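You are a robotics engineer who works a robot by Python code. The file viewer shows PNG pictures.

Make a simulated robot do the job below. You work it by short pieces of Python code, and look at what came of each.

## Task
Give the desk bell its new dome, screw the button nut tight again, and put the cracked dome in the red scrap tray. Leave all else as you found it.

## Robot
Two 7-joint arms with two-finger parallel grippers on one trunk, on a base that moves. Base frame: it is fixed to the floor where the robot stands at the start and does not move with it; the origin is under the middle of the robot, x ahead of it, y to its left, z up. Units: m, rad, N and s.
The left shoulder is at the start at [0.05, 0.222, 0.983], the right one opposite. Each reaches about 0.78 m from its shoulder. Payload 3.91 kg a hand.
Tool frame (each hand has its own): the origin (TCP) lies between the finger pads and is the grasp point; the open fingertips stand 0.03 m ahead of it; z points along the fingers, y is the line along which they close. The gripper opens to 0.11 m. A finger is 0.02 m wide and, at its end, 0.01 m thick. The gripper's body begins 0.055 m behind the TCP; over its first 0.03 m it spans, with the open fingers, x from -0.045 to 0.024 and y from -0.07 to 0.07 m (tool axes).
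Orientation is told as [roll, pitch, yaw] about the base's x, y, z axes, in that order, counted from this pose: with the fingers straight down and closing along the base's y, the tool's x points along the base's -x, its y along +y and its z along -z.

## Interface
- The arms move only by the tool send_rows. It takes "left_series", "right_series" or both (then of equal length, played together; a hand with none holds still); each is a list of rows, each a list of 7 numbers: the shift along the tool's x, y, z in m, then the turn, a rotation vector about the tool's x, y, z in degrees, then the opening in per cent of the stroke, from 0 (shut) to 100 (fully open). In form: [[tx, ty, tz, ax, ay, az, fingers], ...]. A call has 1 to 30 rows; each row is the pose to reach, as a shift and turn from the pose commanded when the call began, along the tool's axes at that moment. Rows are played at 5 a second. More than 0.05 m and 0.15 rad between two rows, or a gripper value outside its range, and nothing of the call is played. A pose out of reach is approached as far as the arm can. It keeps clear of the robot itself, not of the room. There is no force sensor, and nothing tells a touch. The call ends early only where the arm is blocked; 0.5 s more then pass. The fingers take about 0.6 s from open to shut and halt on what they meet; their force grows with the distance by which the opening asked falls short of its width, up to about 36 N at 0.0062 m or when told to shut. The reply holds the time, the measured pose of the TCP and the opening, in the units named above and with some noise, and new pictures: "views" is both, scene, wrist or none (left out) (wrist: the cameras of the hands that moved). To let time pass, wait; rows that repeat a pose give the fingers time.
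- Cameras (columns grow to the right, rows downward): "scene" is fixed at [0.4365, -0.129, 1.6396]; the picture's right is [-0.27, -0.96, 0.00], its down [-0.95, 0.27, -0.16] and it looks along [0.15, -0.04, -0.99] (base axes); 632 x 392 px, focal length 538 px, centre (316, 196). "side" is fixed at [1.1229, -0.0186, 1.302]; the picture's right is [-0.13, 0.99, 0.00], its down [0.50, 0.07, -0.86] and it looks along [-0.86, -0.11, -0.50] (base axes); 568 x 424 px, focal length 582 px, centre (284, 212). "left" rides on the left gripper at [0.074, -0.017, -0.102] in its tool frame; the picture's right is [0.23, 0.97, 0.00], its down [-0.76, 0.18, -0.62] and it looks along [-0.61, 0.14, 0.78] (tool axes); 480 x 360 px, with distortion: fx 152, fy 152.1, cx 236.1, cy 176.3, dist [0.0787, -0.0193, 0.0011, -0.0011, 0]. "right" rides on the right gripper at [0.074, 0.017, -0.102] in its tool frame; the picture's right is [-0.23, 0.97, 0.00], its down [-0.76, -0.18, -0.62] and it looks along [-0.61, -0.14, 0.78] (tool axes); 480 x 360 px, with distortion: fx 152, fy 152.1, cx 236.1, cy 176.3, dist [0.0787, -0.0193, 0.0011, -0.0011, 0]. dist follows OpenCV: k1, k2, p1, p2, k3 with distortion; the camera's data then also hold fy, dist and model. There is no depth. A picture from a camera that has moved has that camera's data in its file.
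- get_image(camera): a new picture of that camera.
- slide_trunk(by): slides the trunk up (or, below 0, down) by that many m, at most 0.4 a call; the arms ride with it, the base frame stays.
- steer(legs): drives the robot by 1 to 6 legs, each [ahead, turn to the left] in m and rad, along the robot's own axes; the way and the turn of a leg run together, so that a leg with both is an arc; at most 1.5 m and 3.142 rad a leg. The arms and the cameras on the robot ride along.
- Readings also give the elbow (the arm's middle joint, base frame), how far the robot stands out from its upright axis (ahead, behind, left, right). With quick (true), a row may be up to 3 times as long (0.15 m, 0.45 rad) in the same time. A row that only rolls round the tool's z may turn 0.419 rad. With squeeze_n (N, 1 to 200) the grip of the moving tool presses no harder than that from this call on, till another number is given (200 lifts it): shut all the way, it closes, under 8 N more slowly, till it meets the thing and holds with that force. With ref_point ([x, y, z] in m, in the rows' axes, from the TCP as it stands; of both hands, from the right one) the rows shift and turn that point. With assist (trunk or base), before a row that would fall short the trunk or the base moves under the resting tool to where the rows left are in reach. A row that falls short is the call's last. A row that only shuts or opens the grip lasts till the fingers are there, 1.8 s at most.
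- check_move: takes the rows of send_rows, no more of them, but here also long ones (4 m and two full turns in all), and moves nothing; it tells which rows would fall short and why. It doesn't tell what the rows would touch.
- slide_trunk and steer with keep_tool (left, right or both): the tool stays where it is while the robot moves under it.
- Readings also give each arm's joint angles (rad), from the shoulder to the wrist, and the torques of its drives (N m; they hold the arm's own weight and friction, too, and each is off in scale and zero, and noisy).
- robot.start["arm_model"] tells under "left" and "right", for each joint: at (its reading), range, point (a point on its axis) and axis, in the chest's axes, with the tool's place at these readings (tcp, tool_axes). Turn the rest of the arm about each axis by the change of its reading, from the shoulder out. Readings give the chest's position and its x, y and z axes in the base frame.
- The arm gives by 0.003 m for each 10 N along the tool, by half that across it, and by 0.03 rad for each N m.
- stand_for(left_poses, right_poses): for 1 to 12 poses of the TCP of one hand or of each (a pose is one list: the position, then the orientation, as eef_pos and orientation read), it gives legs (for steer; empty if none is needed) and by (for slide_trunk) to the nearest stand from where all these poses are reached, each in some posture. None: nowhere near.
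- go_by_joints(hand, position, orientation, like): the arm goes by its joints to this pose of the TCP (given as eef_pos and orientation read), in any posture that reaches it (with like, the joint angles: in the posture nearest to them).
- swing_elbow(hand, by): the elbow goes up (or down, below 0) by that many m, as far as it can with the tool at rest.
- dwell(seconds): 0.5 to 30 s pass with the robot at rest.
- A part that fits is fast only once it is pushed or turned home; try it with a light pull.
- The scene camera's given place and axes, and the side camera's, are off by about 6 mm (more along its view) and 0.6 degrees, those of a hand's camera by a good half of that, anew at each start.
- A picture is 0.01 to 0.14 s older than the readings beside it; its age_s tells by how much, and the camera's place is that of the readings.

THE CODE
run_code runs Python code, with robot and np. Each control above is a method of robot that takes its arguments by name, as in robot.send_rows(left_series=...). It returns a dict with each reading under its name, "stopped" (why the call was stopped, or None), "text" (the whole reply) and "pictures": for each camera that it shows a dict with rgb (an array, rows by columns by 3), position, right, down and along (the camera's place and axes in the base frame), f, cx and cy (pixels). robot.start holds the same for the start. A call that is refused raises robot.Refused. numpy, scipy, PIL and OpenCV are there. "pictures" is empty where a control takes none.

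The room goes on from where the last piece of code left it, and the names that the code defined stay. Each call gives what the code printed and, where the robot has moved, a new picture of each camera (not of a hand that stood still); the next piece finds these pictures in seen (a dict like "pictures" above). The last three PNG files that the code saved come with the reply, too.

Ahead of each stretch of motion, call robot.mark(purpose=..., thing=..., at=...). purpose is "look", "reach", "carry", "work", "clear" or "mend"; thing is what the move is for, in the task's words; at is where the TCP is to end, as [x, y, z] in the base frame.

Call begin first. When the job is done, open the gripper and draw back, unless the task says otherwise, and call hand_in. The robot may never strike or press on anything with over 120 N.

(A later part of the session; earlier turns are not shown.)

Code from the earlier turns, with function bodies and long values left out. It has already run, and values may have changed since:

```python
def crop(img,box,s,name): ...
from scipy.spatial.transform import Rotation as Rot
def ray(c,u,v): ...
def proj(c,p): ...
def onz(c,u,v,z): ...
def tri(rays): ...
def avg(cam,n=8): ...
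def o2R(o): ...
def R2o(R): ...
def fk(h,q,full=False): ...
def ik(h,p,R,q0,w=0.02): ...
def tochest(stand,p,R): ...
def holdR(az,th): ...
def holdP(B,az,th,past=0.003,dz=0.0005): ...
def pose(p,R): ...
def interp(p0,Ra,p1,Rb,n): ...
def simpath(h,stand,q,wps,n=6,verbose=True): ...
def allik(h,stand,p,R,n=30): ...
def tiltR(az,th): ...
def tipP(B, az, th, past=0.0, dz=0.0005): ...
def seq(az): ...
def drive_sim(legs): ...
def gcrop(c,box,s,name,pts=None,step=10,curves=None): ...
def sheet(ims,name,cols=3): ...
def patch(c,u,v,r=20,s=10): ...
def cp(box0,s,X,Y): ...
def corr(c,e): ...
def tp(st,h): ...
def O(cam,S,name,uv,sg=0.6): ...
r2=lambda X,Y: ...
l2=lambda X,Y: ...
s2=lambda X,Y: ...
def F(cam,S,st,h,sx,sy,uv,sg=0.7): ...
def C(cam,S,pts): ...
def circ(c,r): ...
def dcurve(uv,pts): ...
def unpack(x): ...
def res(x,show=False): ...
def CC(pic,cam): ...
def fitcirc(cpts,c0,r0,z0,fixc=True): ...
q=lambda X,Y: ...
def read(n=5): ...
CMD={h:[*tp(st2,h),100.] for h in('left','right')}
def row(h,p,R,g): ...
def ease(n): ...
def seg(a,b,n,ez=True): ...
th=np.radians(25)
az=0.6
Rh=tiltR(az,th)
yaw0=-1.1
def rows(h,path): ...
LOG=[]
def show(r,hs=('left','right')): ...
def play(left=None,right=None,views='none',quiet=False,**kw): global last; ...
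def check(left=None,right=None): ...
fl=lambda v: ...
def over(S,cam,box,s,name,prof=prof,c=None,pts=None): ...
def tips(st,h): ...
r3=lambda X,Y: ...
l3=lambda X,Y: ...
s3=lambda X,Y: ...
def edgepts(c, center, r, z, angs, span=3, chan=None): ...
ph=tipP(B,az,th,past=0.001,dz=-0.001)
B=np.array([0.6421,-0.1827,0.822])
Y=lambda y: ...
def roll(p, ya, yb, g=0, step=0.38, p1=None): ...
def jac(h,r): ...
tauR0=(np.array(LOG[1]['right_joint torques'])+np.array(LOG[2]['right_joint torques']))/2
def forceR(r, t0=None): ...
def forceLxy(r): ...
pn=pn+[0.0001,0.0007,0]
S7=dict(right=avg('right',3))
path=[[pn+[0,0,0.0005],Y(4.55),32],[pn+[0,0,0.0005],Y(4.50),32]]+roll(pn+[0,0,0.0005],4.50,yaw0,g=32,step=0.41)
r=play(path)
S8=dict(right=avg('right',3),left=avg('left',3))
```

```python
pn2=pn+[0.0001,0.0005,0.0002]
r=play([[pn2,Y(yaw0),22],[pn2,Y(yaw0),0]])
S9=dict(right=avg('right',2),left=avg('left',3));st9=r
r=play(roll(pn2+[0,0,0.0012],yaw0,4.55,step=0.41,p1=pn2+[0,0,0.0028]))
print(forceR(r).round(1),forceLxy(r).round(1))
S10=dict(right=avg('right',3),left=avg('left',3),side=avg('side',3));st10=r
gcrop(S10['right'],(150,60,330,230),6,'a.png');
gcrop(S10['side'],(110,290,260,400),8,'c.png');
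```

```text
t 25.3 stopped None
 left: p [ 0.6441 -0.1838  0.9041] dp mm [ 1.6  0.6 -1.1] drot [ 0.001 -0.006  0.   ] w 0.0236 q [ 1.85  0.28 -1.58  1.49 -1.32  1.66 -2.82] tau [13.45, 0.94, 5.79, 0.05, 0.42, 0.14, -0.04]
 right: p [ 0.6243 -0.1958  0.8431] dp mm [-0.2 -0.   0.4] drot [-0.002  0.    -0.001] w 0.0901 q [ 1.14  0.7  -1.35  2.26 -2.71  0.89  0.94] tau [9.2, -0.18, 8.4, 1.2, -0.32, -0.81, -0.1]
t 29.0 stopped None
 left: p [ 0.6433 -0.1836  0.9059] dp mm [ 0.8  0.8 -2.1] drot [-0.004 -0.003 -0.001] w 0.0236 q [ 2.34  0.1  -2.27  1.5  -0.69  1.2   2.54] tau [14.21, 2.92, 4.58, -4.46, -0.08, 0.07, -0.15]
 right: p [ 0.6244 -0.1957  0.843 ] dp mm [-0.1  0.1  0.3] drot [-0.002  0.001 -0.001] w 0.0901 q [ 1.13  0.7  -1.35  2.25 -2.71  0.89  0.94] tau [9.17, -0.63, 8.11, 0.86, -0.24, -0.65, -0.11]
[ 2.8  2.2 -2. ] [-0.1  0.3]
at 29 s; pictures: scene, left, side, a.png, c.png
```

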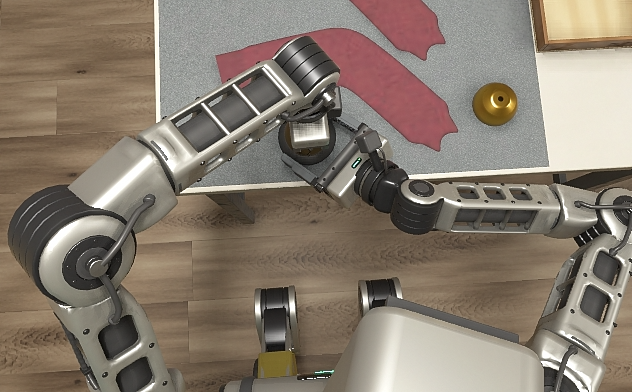

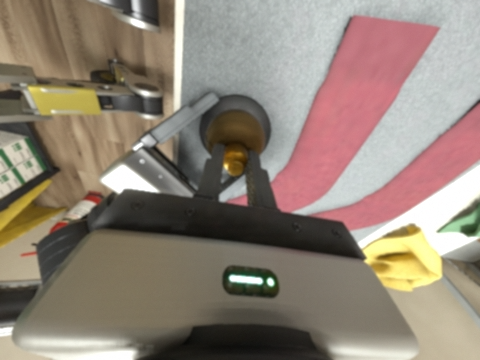

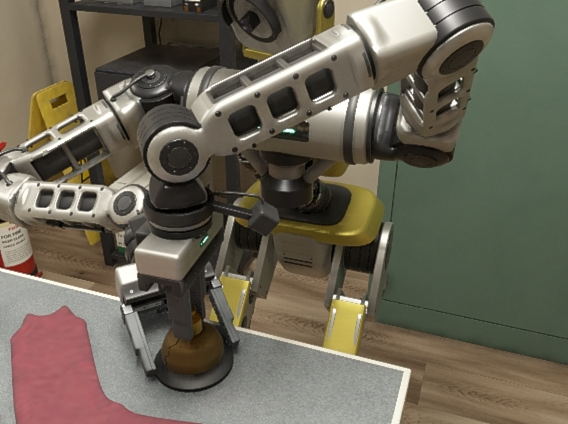

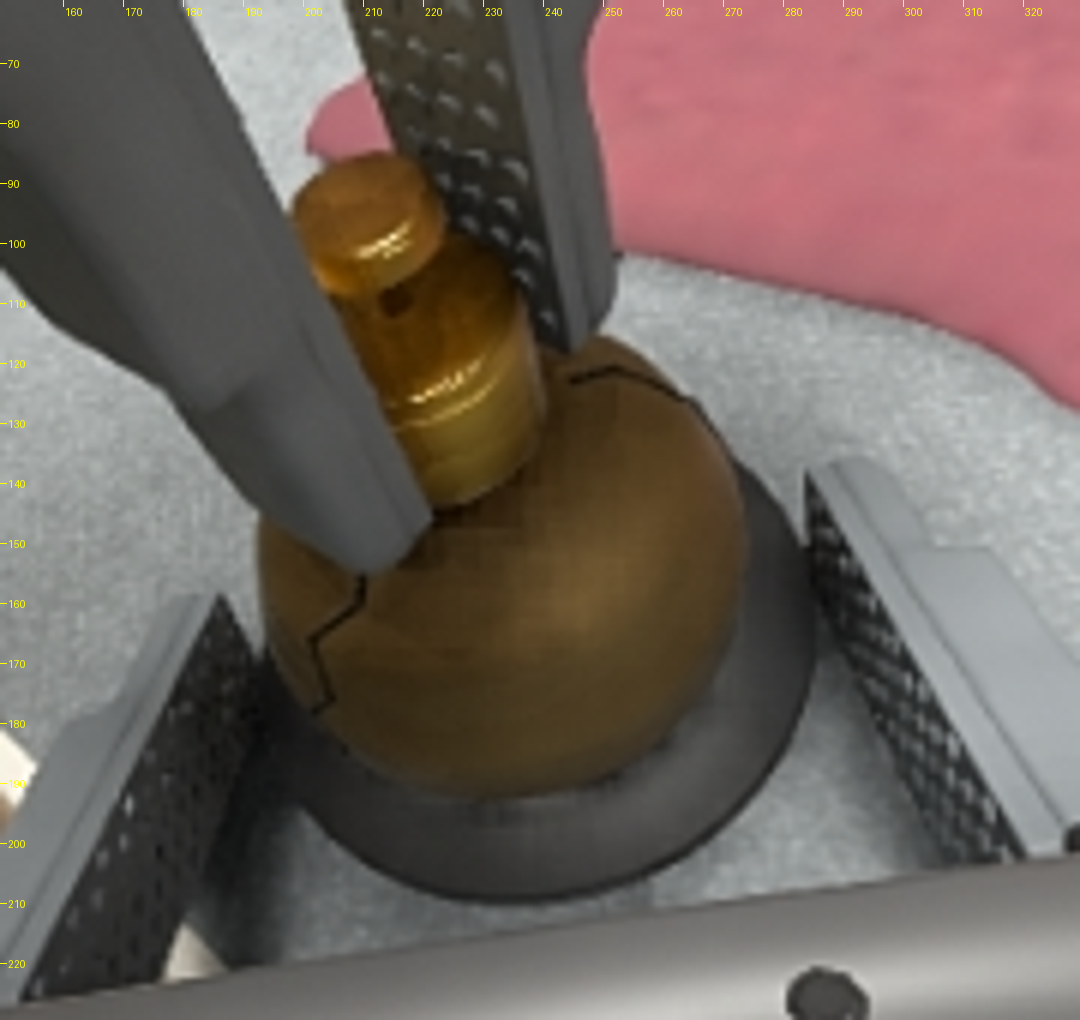

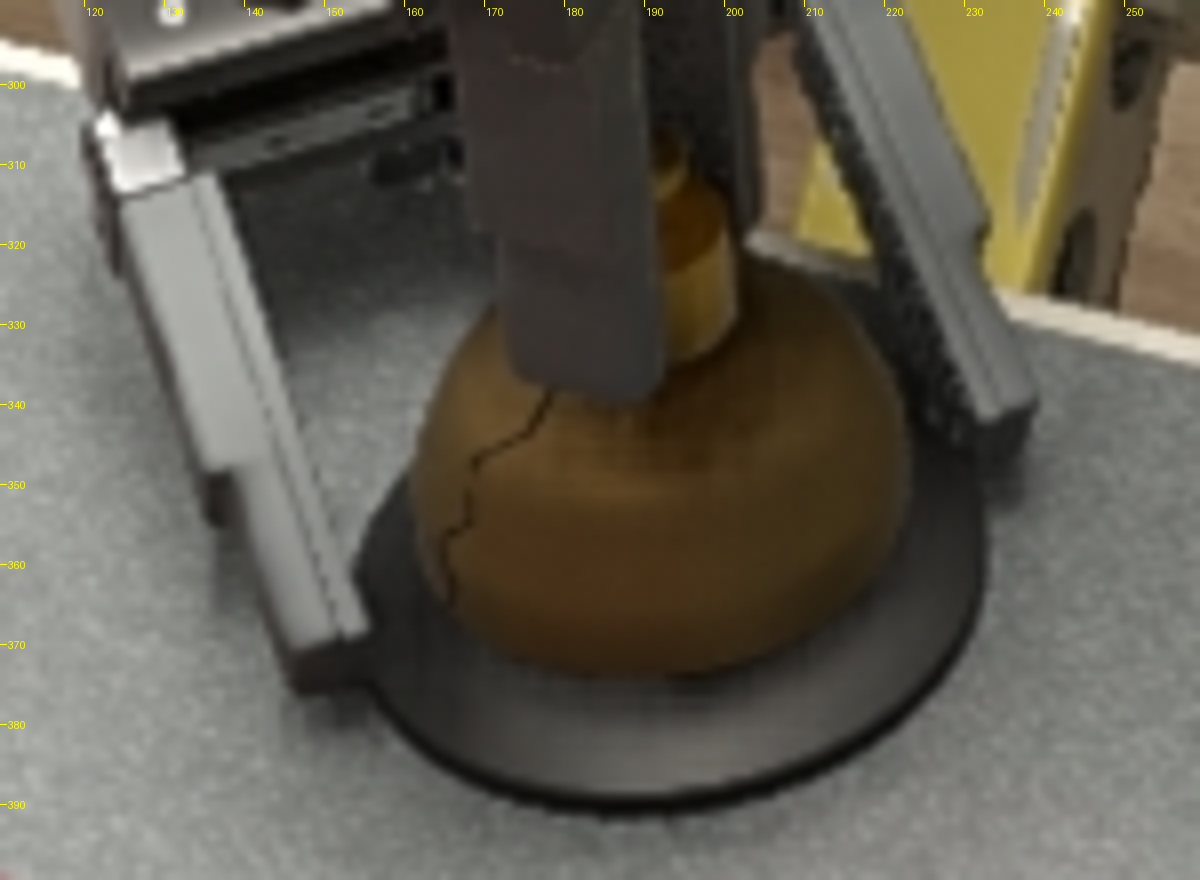

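```python
pfree=CMD['left'][0].copy()
r=play([[pfree+[0,0,0.0015],Y(4.55),0],[pfree+[0,0,0.0035],Y(4.55),0]])
print(forceR(r).round(1),forceLxy(r).round(1))
S11=dict(right=avg('right',3));gcrop(S11['right'],(150,60,330,230),6,'a.png');
```

```text
t 29.7 stopped None
 left: p [ 0.6429 -0.1832  0.9067] dp mm [ 0.4  1.2 -4.8] drot [-0.003 -0.006 -0.001] w 0.0236 q [ 2.35  0.1  -2.27  1.5  -0.69  1.2   2.54] tau [16.18, 4.03, 5.78, -4.8, 0.2, 0.09, -0.06]
 right: p [ 0.6249 -0.1955  0.8445] dp mm [0.4 0.3 1.8] drot [ 0.    -0.003  0.002] w 0.0901 q [ 1.13  0.7  -1.35  2.26 -2.71  0.89  0.94] tau [8.16, 0.63, 7.02, 0.73, -0.21, -0.15, -0.01]
[ 1.2 -0.5 -3. ] [-1.5 -0.3]
at 30 s; pictures: scene, side, a.png
```

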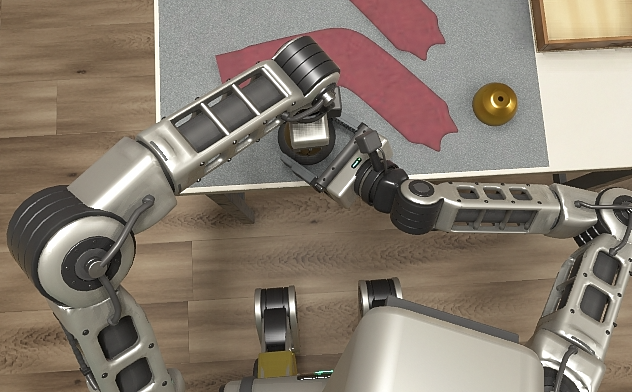

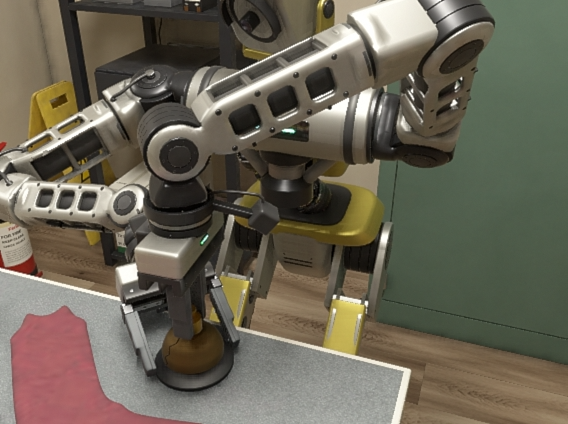

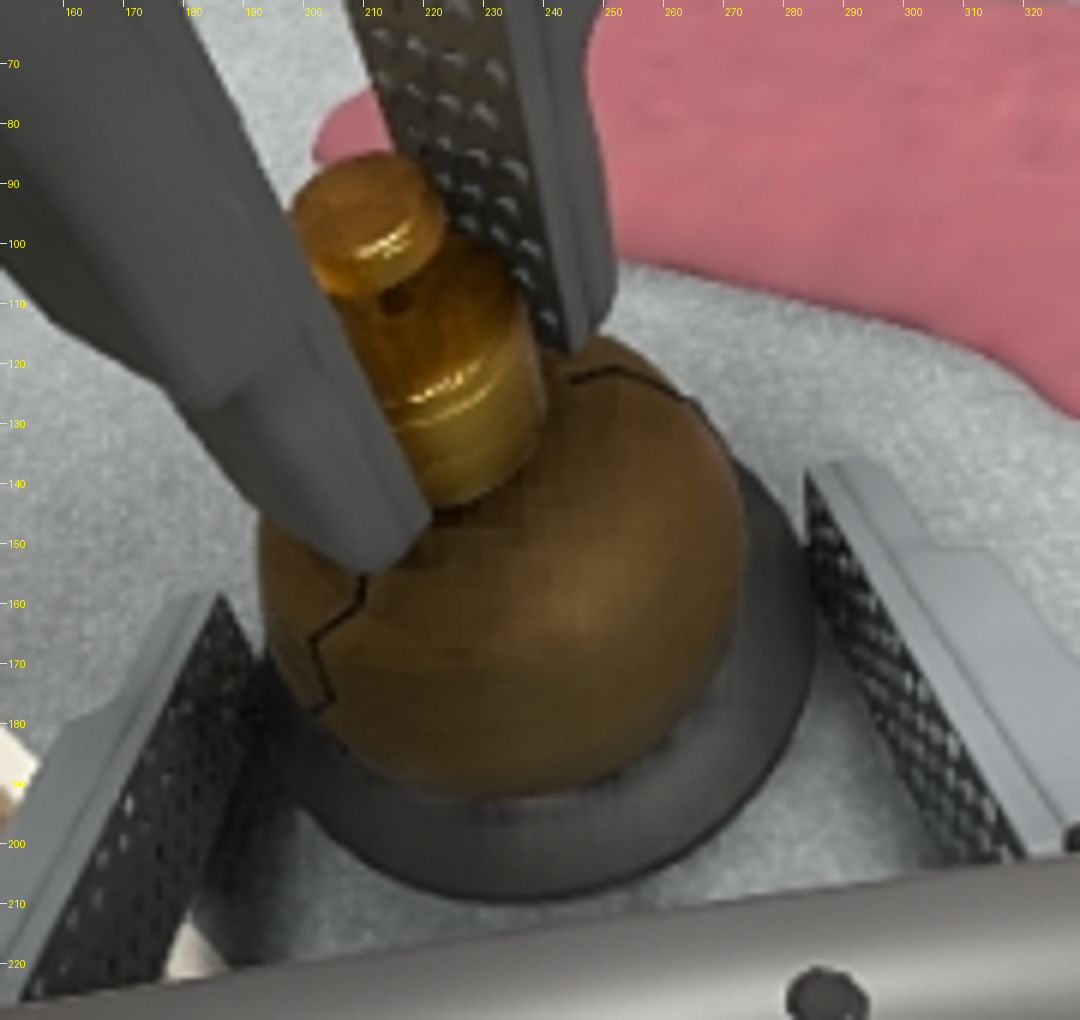

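```python
pn3=pn2+[0.0003,0,0.0010]
path=[[pfree,Y(4.55),0],[pn3+[0,0,0.0005],Y(4.55),32],[pn3+[0,0,0.0005],Y(4.50),32]]+roll(pn3,4.50,yaw0,g=32,step=0.41)+[[pn3,Y(yaw0),22],[pn3,Y(yaw0),0]]
r=play(path)
S12=dict(right=avg('right',2),left=avg('left',3));st12=r
r=play(roll(pn3+[0,0,0.0014],yaw0,4.55,step=0.41,p1=pn3+[0,0,0.0042]))
print(forceR(r).round(1),forceLxy(r).round(1))
S13=dict(right=avg('right',3),left=avg('left',3),side=avg('side',3));st13=r
gcrop(S13['right'],(150,60,330,230),6,'a.png');
gcrop(S13['side'],(110,290,260,400),8,'c.png');
```

```text
t 34.9 stopped None
 left: p [ 0.6436 -0.1827  0.9058] dp mm [ 0.8  1.7 -0.4] drot [-0.003  0.004  0.001] w 0.0231 q [ 1.84  0.28 -1.57  1.48 -1.31  1.66 -2.82] tau [13.65, 0.85, 5.86, -0.98, -0.03, -0.06, -0.1]
 right: p [ 0.6253 -0.1955  0.843 ] dp mm [0.8 0.3 0.3] drot [-0.001  0.001 -0.   ] w 0.0901 q [ 1.13  0.7  -1.35  2.25 -2.71  0.89  0.94] tau [9.2, -0.53, 8.35, 1.55, -0.45, -0.82, -0.11]
t 38.5 stopped None
 left: p [ 0.6438 -0.1838  0.9056] dp mm [ 1.   0.6 -4.8] drot [ 0.001 -0.    -0.001] w 0.0231 q [ 2.35  0.09 -2.27  1.48 -0.68  1.22  2.53] tau [15.37, 3.05, 4.79, -5.2, 0.12, 0.03, -0.05]
 right: p [ 0.6254 -0.1952  0.843 ] dp mm [0.9 0.6 0.3] drot [-0.    -0.001  0.001] w 0.0901 q [ 1.13  0.7  -1.35  2.25 -2.71  0.89  0.94] tau [9.2, 0.09, 8.18, 1.38, -0.3, -0.51, -0.08]
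[ 0.2 -0.3 -0.6] [-1.  -0.4]
at 38 s; pictures: scene, side, a.png, c.png
```

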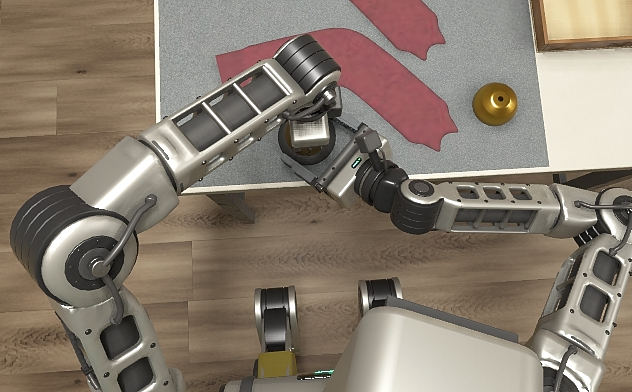

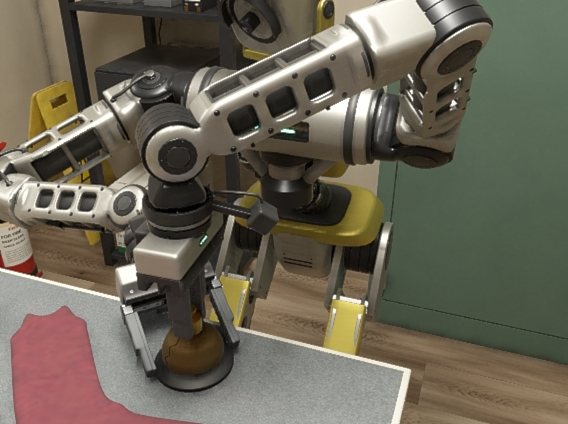

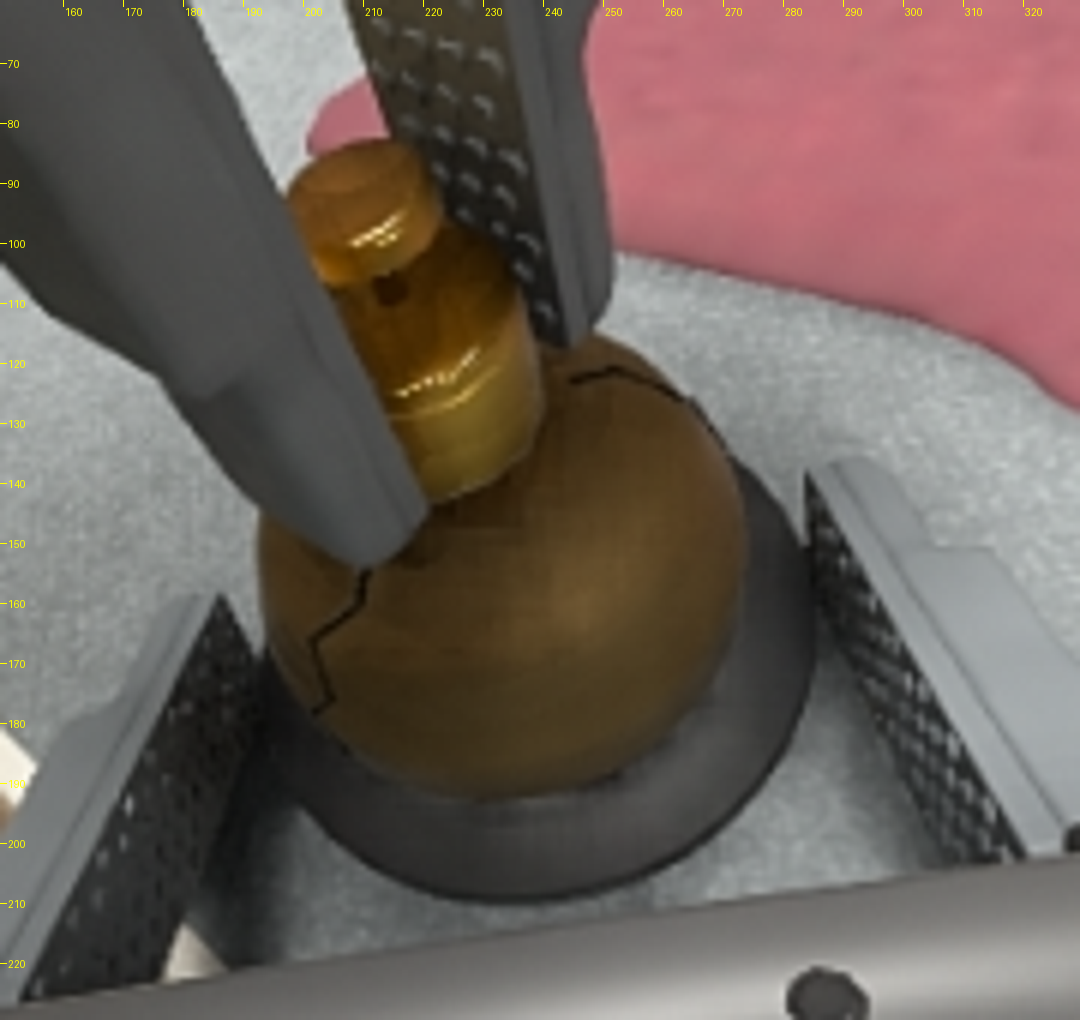

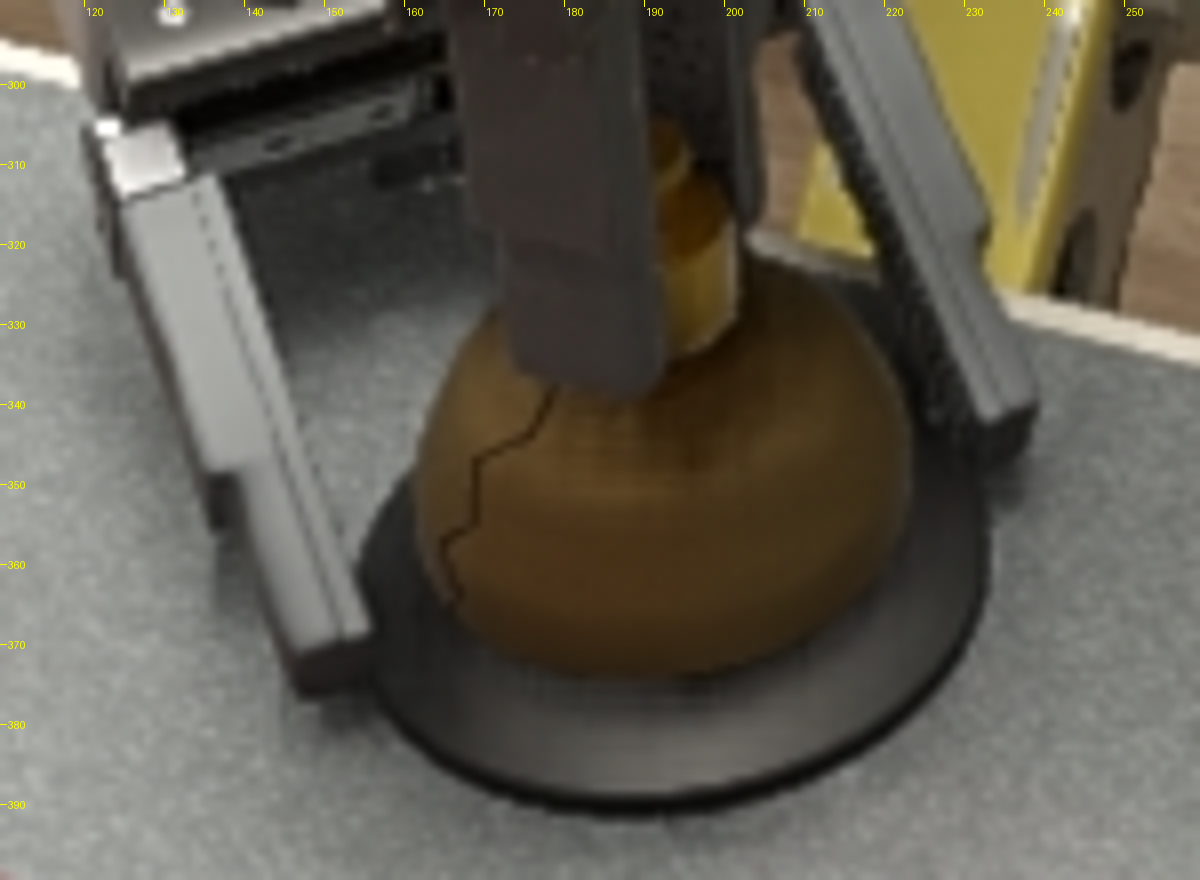

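```python
def stroke_off(pprev,pnew):
    path=[[pprev+[0,0,0.002],Y(4.55),0],[pnew+[0,0,0.0005],Y(4.55),32],[pnew+[0,0,0.0005],Y(4.50),32]]+roll(pnew,4.50,yaw0,g=32,step=0.41)+[[pnew,Y(yaw0),22],[pnew,Y(yaw0),0]]
    r=play(path)
    r=play(roll(pnew+[0,0,0.0014],yaw0,4.55,step=0.41,p1=pnew+[0,0,0.0045]))
    print(forceR(r).round(1),forceLxy(r).round(1))
    S=dict(right=avg('right',3),left=avg('left',3),side=avg('side',3))
    gcrop(S['right'],(150,60,330,230),6,'a.png');return S,r
pn4=pn3+[0,0,0.0012]
S14,st14=stroke_off(pn3,pn4)
```

```text
t 43.5 stopped None
 left: p [ 0.6441 -0.1839  0.9057] dp mm [ 1.3  0.5 -1.7] drot [-0.002 -0.003 -0.002] w 0.0236 q [ 1.83  0.28 -1.55  1.49 -1.33  1.68 -2.82] tau [13.46, -0.84, 5.98, -0.44, 0.48, -0.13, -0.02]
 right: p [ 0.6255 -0.1954  0.843 ] dp mm [1.  0.4 0.3] drot [-0.001 -0.001 -0.001] w 0.0901 q [ 1.13  0.7  -1.35  2.25 -2.71  0.89  0.94] tau [8.56, -0.4, 8.42, 1.45, -0.37, -0.92, -0.06]
t 47.2 stopped None
 left: p [ 0.643  -0.1829  0.91  ] dp mm [ 0.2  1.5 -1.9] drot [ 0.002 -0.003 -0.001] w 0.0234 q [ 2.33  0.11 -2.24  1.48 -0.71  1.24  2.55] tau [12.2, 2.6, 3.95, -3.94, -0.14, 0.09, -0.14]
 right: p [ 0.6255 -0.1955  0.843 ] dp mm [1.  0.3 0.3] drot [-0.    -0.001 -0.   ] w 0.0901 q [ 1.13  0.7  -1.35  2.25 -2.71  0.89  0.94] tau [8.92, 0.22, 8.09, 1.76, -0.37, -0.76, -0.09]
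[-0.3  0.1  0.1] [0.2 0.5]
at 47 s; pictures: scene, left, side, a.png
```

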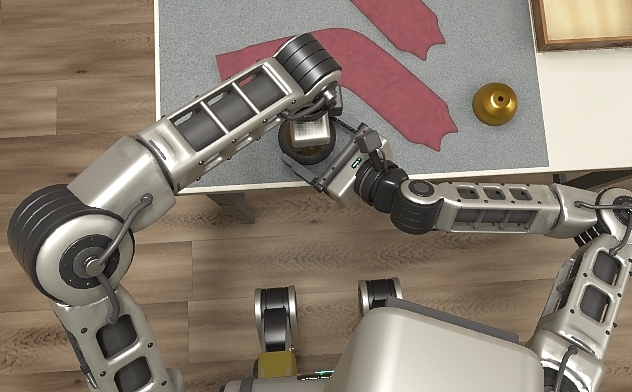

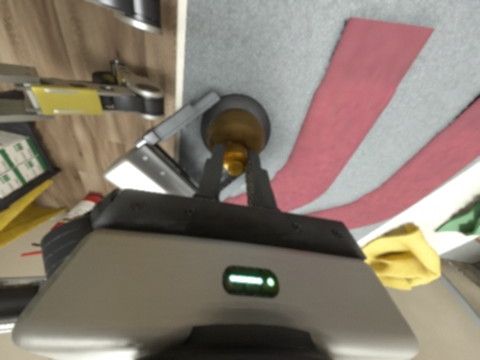

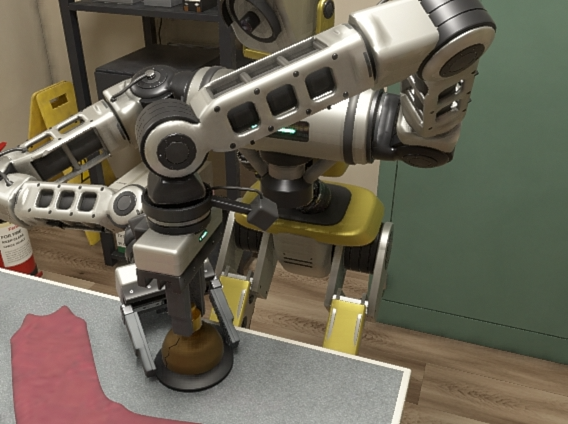

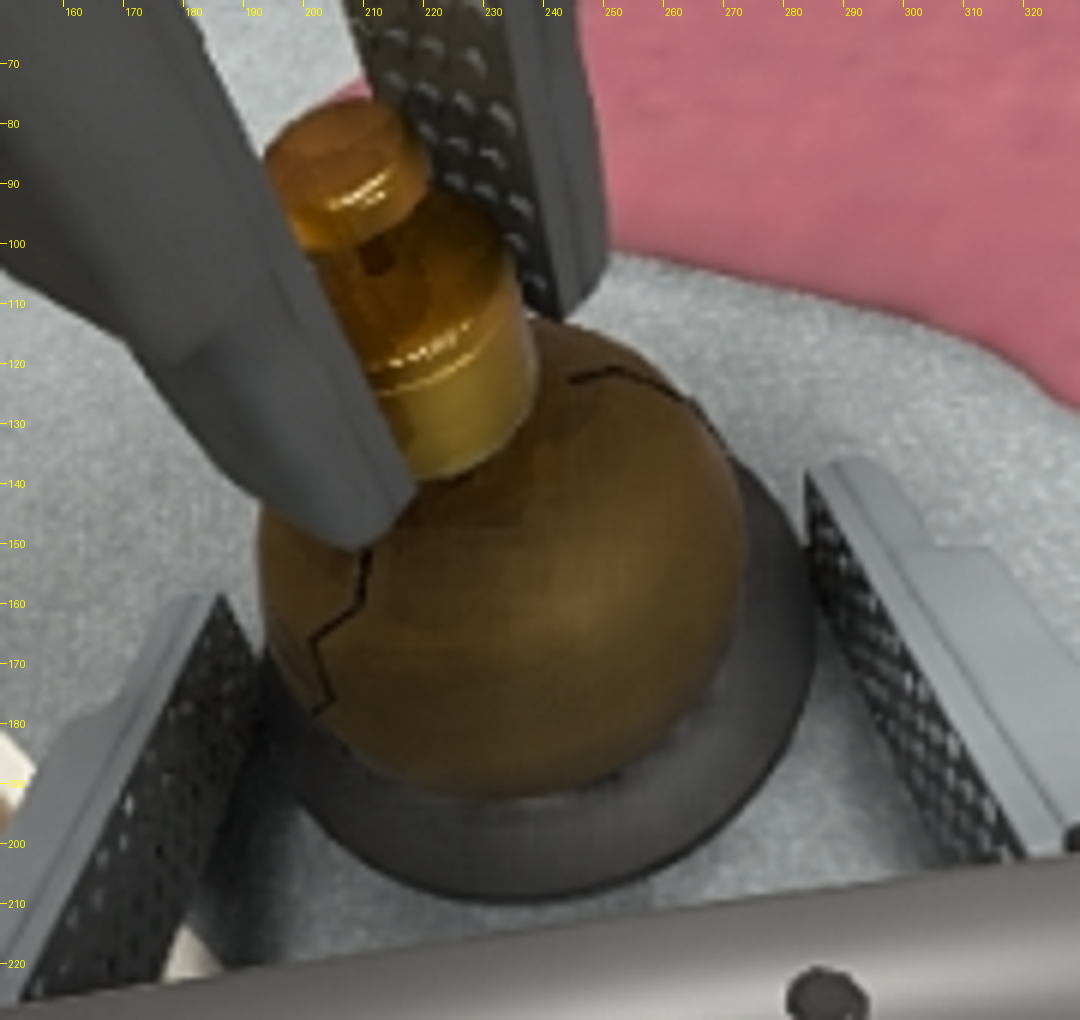

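```python
pnut_free=CMD['left'][0].copy()
park=pnut_free+[0.0,0.135,0.05]
from scipy.interpolate import CubicSpline
from scipy.spatial.transform import Slerp
def bez(ctrl,n):
    from math import comb
    ctrl=np.array(ctrl);m=len(ctrl)-1;t=np.linspace(0,1,400)
    c=sum(comb(m,i)*(t**i*(1-t)**(m-i))[:,None]*ctrl[i] for i in range(m+1))
    L=np.r_[0,np.cumsum(np.linalg.norm(np.diff(c,axis=0),axis=1))];L/=L[-1]
    return np.stack([np.interp(ease(n),L,c[:,k]) for k in range(3)],1)
robot.mark(purpose='carry',thing='the button nut, off the post and aside',at=fl(park))
p1=pnut_free+[0,0,0.014]
path=[[pnut_free+[0,0,0.005],Y(4.55),0],[p1,Y(4.55),0]]+[[p,Y(4.55),0] for p in bez([p1,p1+[0,0,0.036],p1+[0,0.03,0.036],park],7)]
check(path);r=play(path)
S15=dict(right=avg('right',6),left=avg('left',4),side=avg('side',6),scene=avg('scene',4));st15=r
gcrop(S15['right'],(180,90,300,220),8,'a.png');
gcrop(S15['side'],(130,300,250,400),9,'c.png');
gcrop(S15['left'],(190,110,280,200),8,'b.png');
```

```text
every row is in reach
t 49.5 stopped None
 left: p [ 0.6428 -0.048   0.96  ] dp mm [-0.   1.4 -1.9] drot [ 0.002 -0.    -0.004] w 0.0234 q [ 2.48  0.54 -2.23  1.73 -0.84  1.41  2.47] tau [11.29, -1.48, 4.34, -3.31, -0.07, 0.0, -0.03]
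 right: p [ 0.6255 -0.1955  0.843 ] dp mm [1.  0.3 0.3] drot [-0.    -0.001  0.001] w 0.0901 q [ 1.13  0.7  -1.35  2.25 -2.71  0.89  0.94] tau [9.18, -0.58, 8.22, 1.77, -0.41, -0.73, -0.12]
at 49 s; pictures: scene, left, side, a.png, c.png, b.png
```

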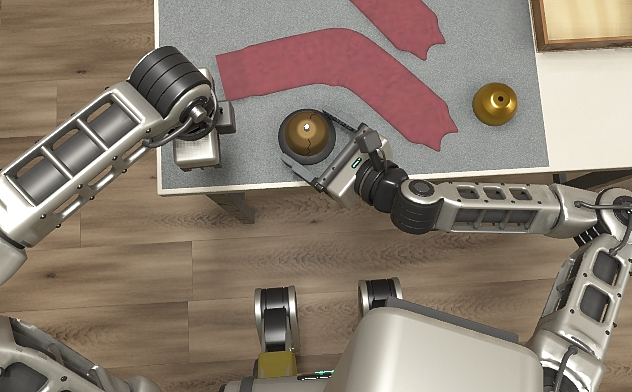

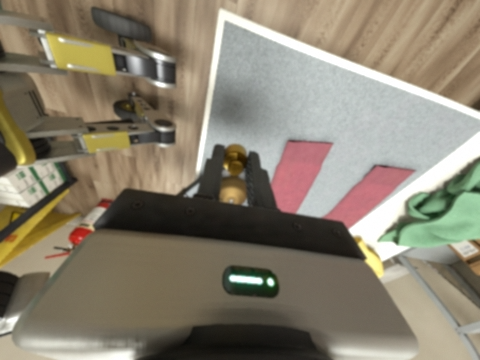

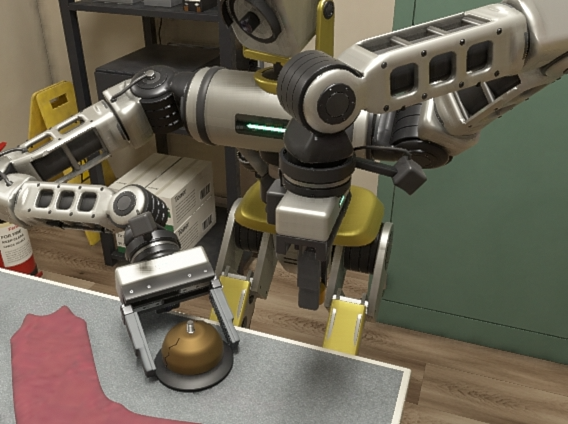

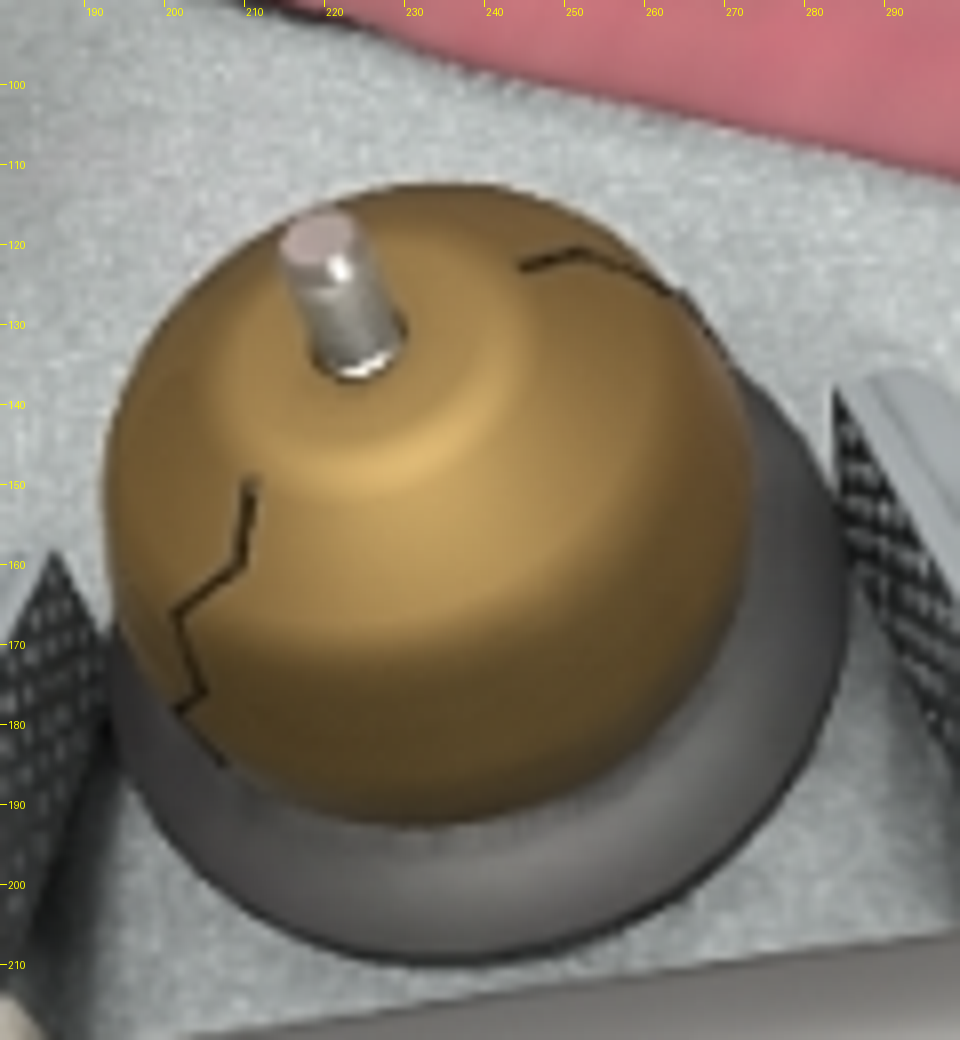

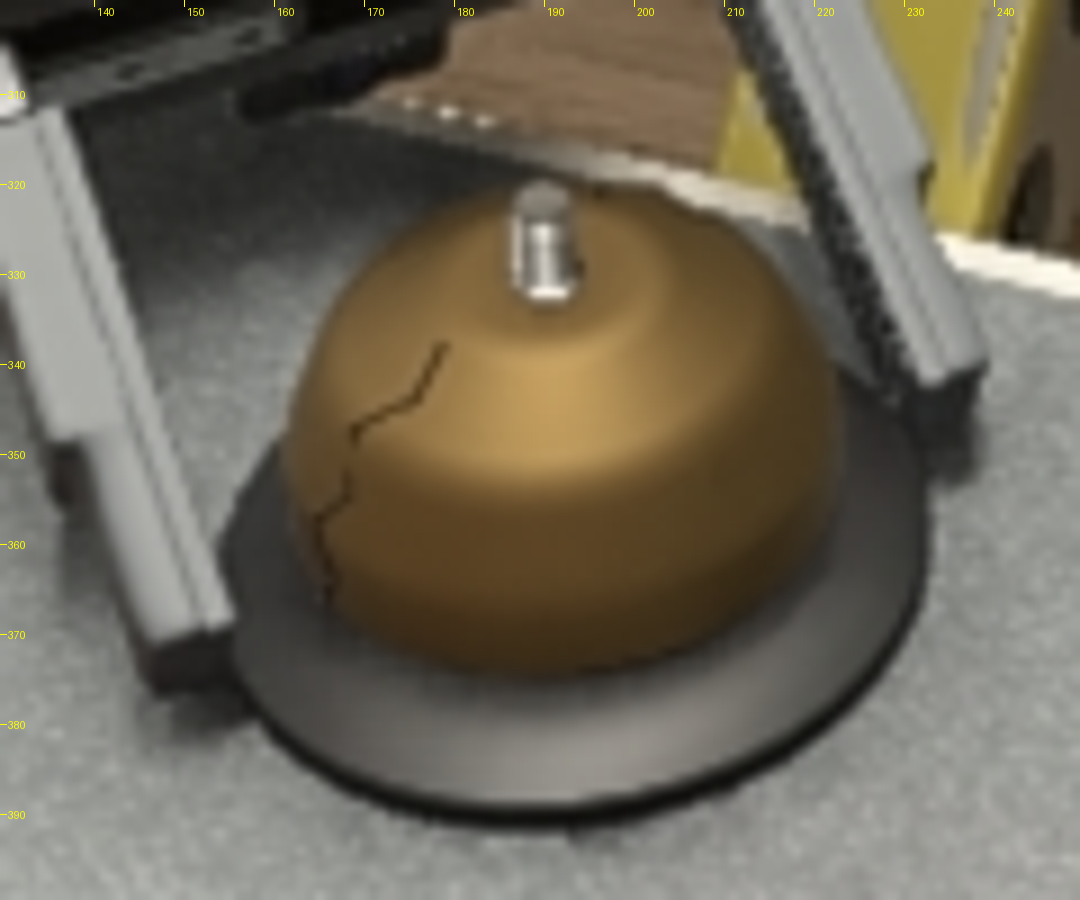

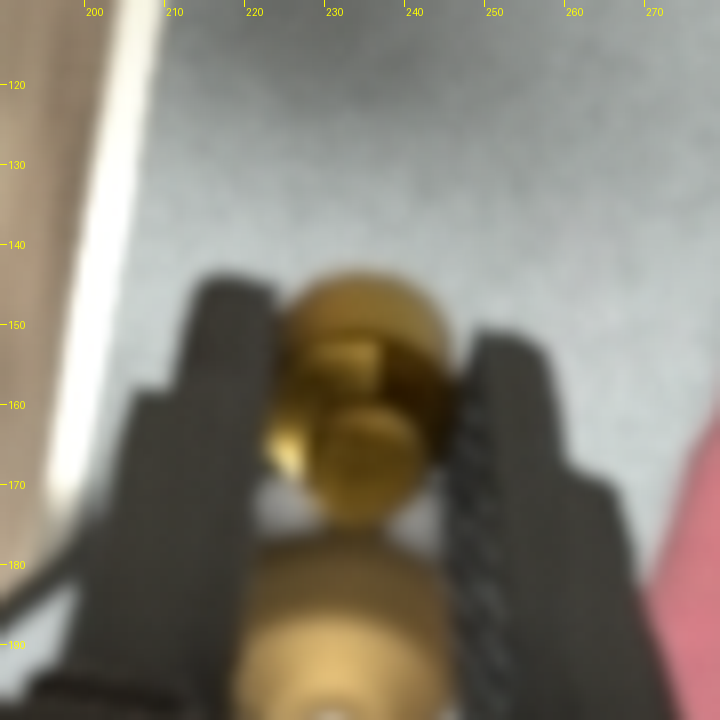

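```python
Bc=np.array([0.6428,-0.1835,0.822])
td=np.radians(55);Rd=tiltR(az,td)
pd=tipP(Bc,az,td,past=-0.001,dz=0.0135)
robot.mark(purpose='reach',thing='the cracked dome',at=fl(pd))
path=[[ph,Rh,94]]
for s in ease(7):
    t_=th+(td-th)*s
    path.append([tipP(Bc,az,t_,past=0.001-0.002*s,dz=-0.001+0.0145*min(1,s*2.2)),tiltR(az,t_),94-22*max(0,(s-0.5)*2)])
check(right=path);r=play(right=path)
S16=dict(right=avg('right',4),side=avg('side',4));st16=r
over(S16,'right',(160,90,320,230),7,'a.png',prof=[(0.0452,0.822),(0.034,0.835),(0.0045,0.871)],c=Bc,pts=tips(r,'right'))
gcrop(S16['side'],(120,270,270,400),8,'c.png');
```

```text
every row is in reach
t 52.0 stopped None
 left: p [ 0.6424 -0.0484  0.9599] dp mm [-0.4  1.  -2. ] drot [ 0.002 -0.    -0.004] w 0.0234 q [ 2.47  0.55 -2.22  1.73 -0.85  1.42  2.47] tau [11.14, -0.99, 4.61, -3.27, -0.14, -0.02, -0.08]
 right: p [ 0.6356 -0.1877  0.8647] dp mm [ 1.1  1.5 -1.1] drot [-0.    -0.007  0.002] w 0.0791 q [ 1.49  0.48 -1.35  1.99 -1.96  1.29  0.71] tau [10.43, -0.7, 8.93, -0.28, -0.28, -0.64, -0.03]
at 52 s; pictures: scene, right, side, a.png, c.png
```

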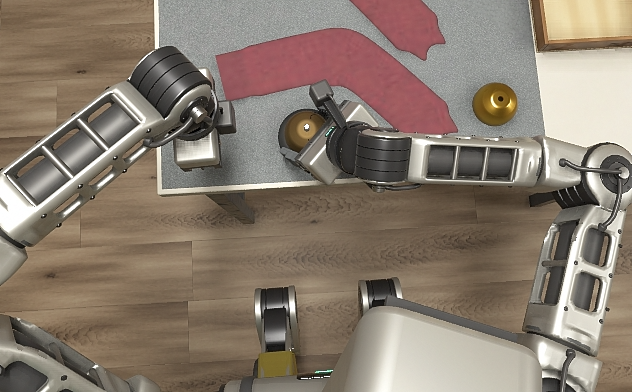

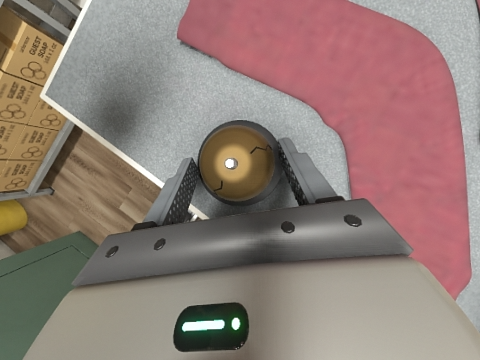

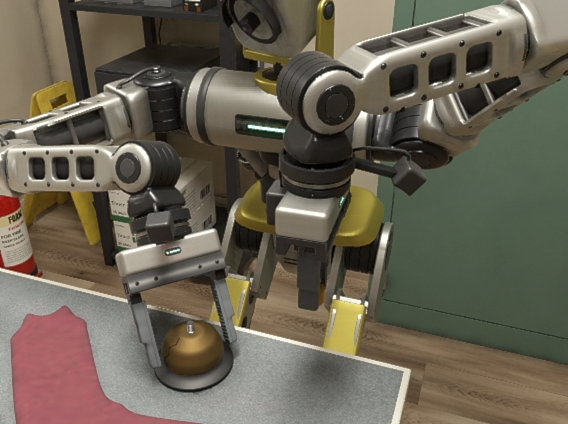

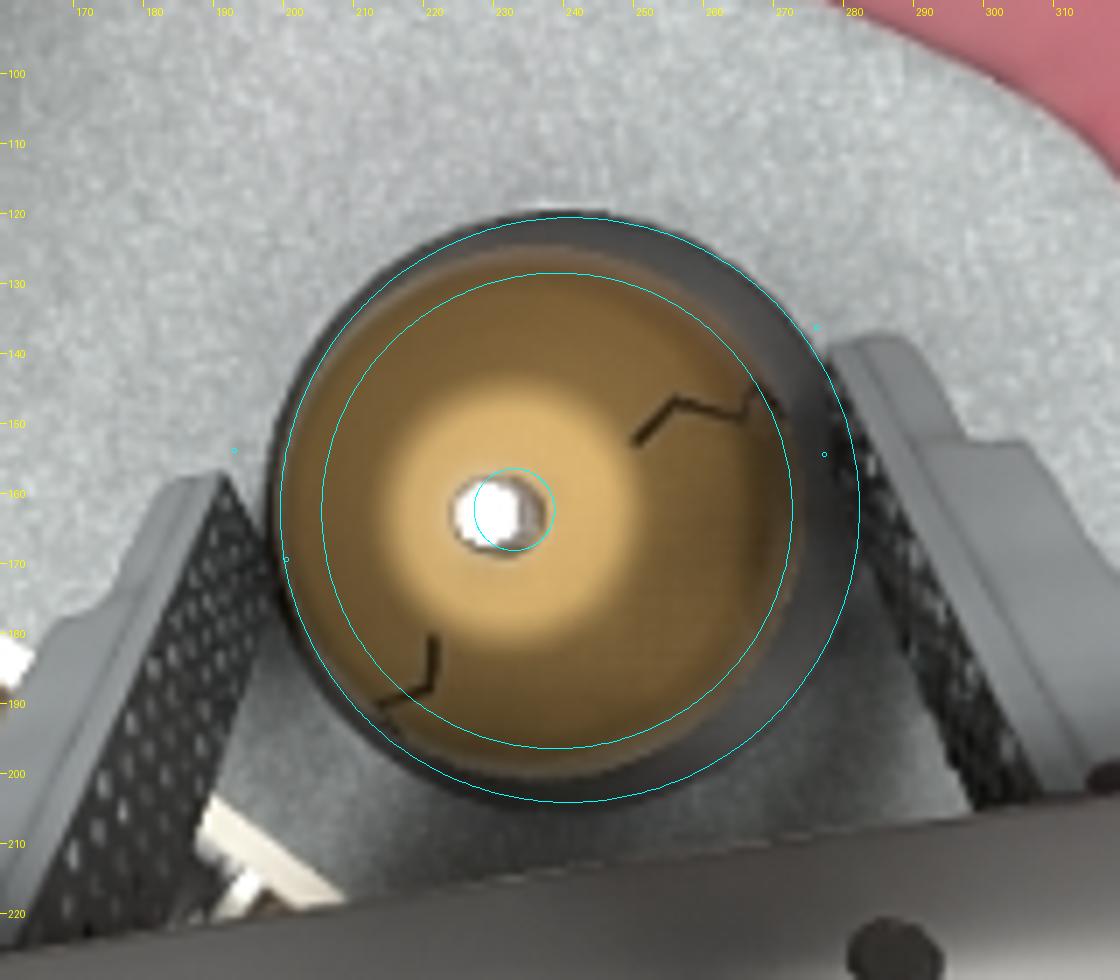

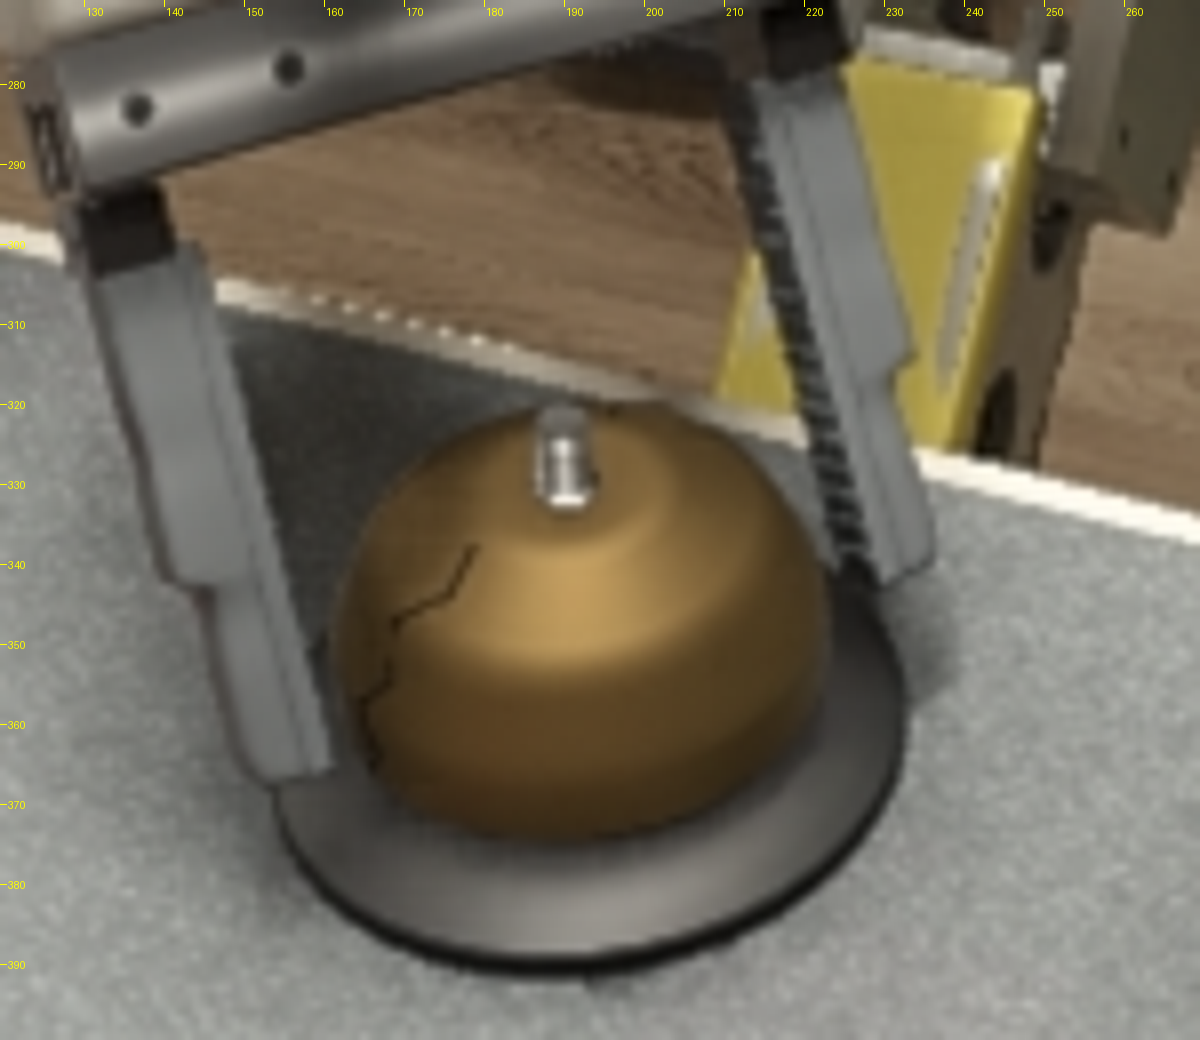

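```python
r=play(right=[[pd,Rd,0]],squeeze_n=20)
S17=dict(right=avg('right',6),side=avg('side',4));st17=r
robot.mark(purpose='carry',thing='the cracked dome, off the post',at=fl(pd+[0,0,0.02]))
r=play(right=[[pd+[0,0,z],Rd,0] for z in(0.002,0.006,0.012,0.02)])
S18=dict(right=avg('right',6),side=avg('side',4));st18=r
sheet([gcrop(S['right'],(185,110,295,220),6,None) for S in(S17,S18)],'a.png',2)
sheet([gcrop(S['side'],(135,290,245,400),6,None) for S in(S17,S18)],'c.png',2)
```

```text
t 52.7 stopped None
 left: p [ 0.6424 -0.0484  0.9597] dp mm [-0.4  1.  -2.2] drot [ 0.002 -0.    -0.004] w 0.0234 q [ 2.47  0.55 -2.22  1.73 -0.85  1.41  2.47] tau [10.7, -1.49, 4.57, -3.29, -0.08, 0.01, -0.07]
 right: p [ 0.6358 -0.1877  0.865 ] dp mm [ 1.3  1.5 -0.8] drot [-0.     0.002 -0.001] w 0.0681 q [ 1.49  0.48 -1.35  1.98 -1.95  1.29  0.71] tau [10.82, -0.83, 9.0, -0.73, -0.17, -0.44, -0.08]
t 53.9 stopped None
 left: p [ 0.6425 -0.0484  0.9597] dp mm [-0.3  1.  -2.2] drot [ 0.002 -0.    -0.004] w 0.0234 q [ 2.47  0.55 -2.22  1.73 -0.85  1.41  2.47] tau [10.89, -1.0, 4.68, -3.35, -0.1, 0.03, -0.09]
 right: p [ 0.6344 -0.1896  0.8861] dp mm [-0.1 -0.4  0.3] drot [0.001 0.004 0.002] w 0.068 q [ 1.52  0.48 -1.32  1.97 -1.9   1.32  0.7 ] tau [10.96, -0.41, 9.53, -0.91, -0.22, -0.68, -0.09]
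at 54 s; pictures: scene, right, side, a.png, c.png
```

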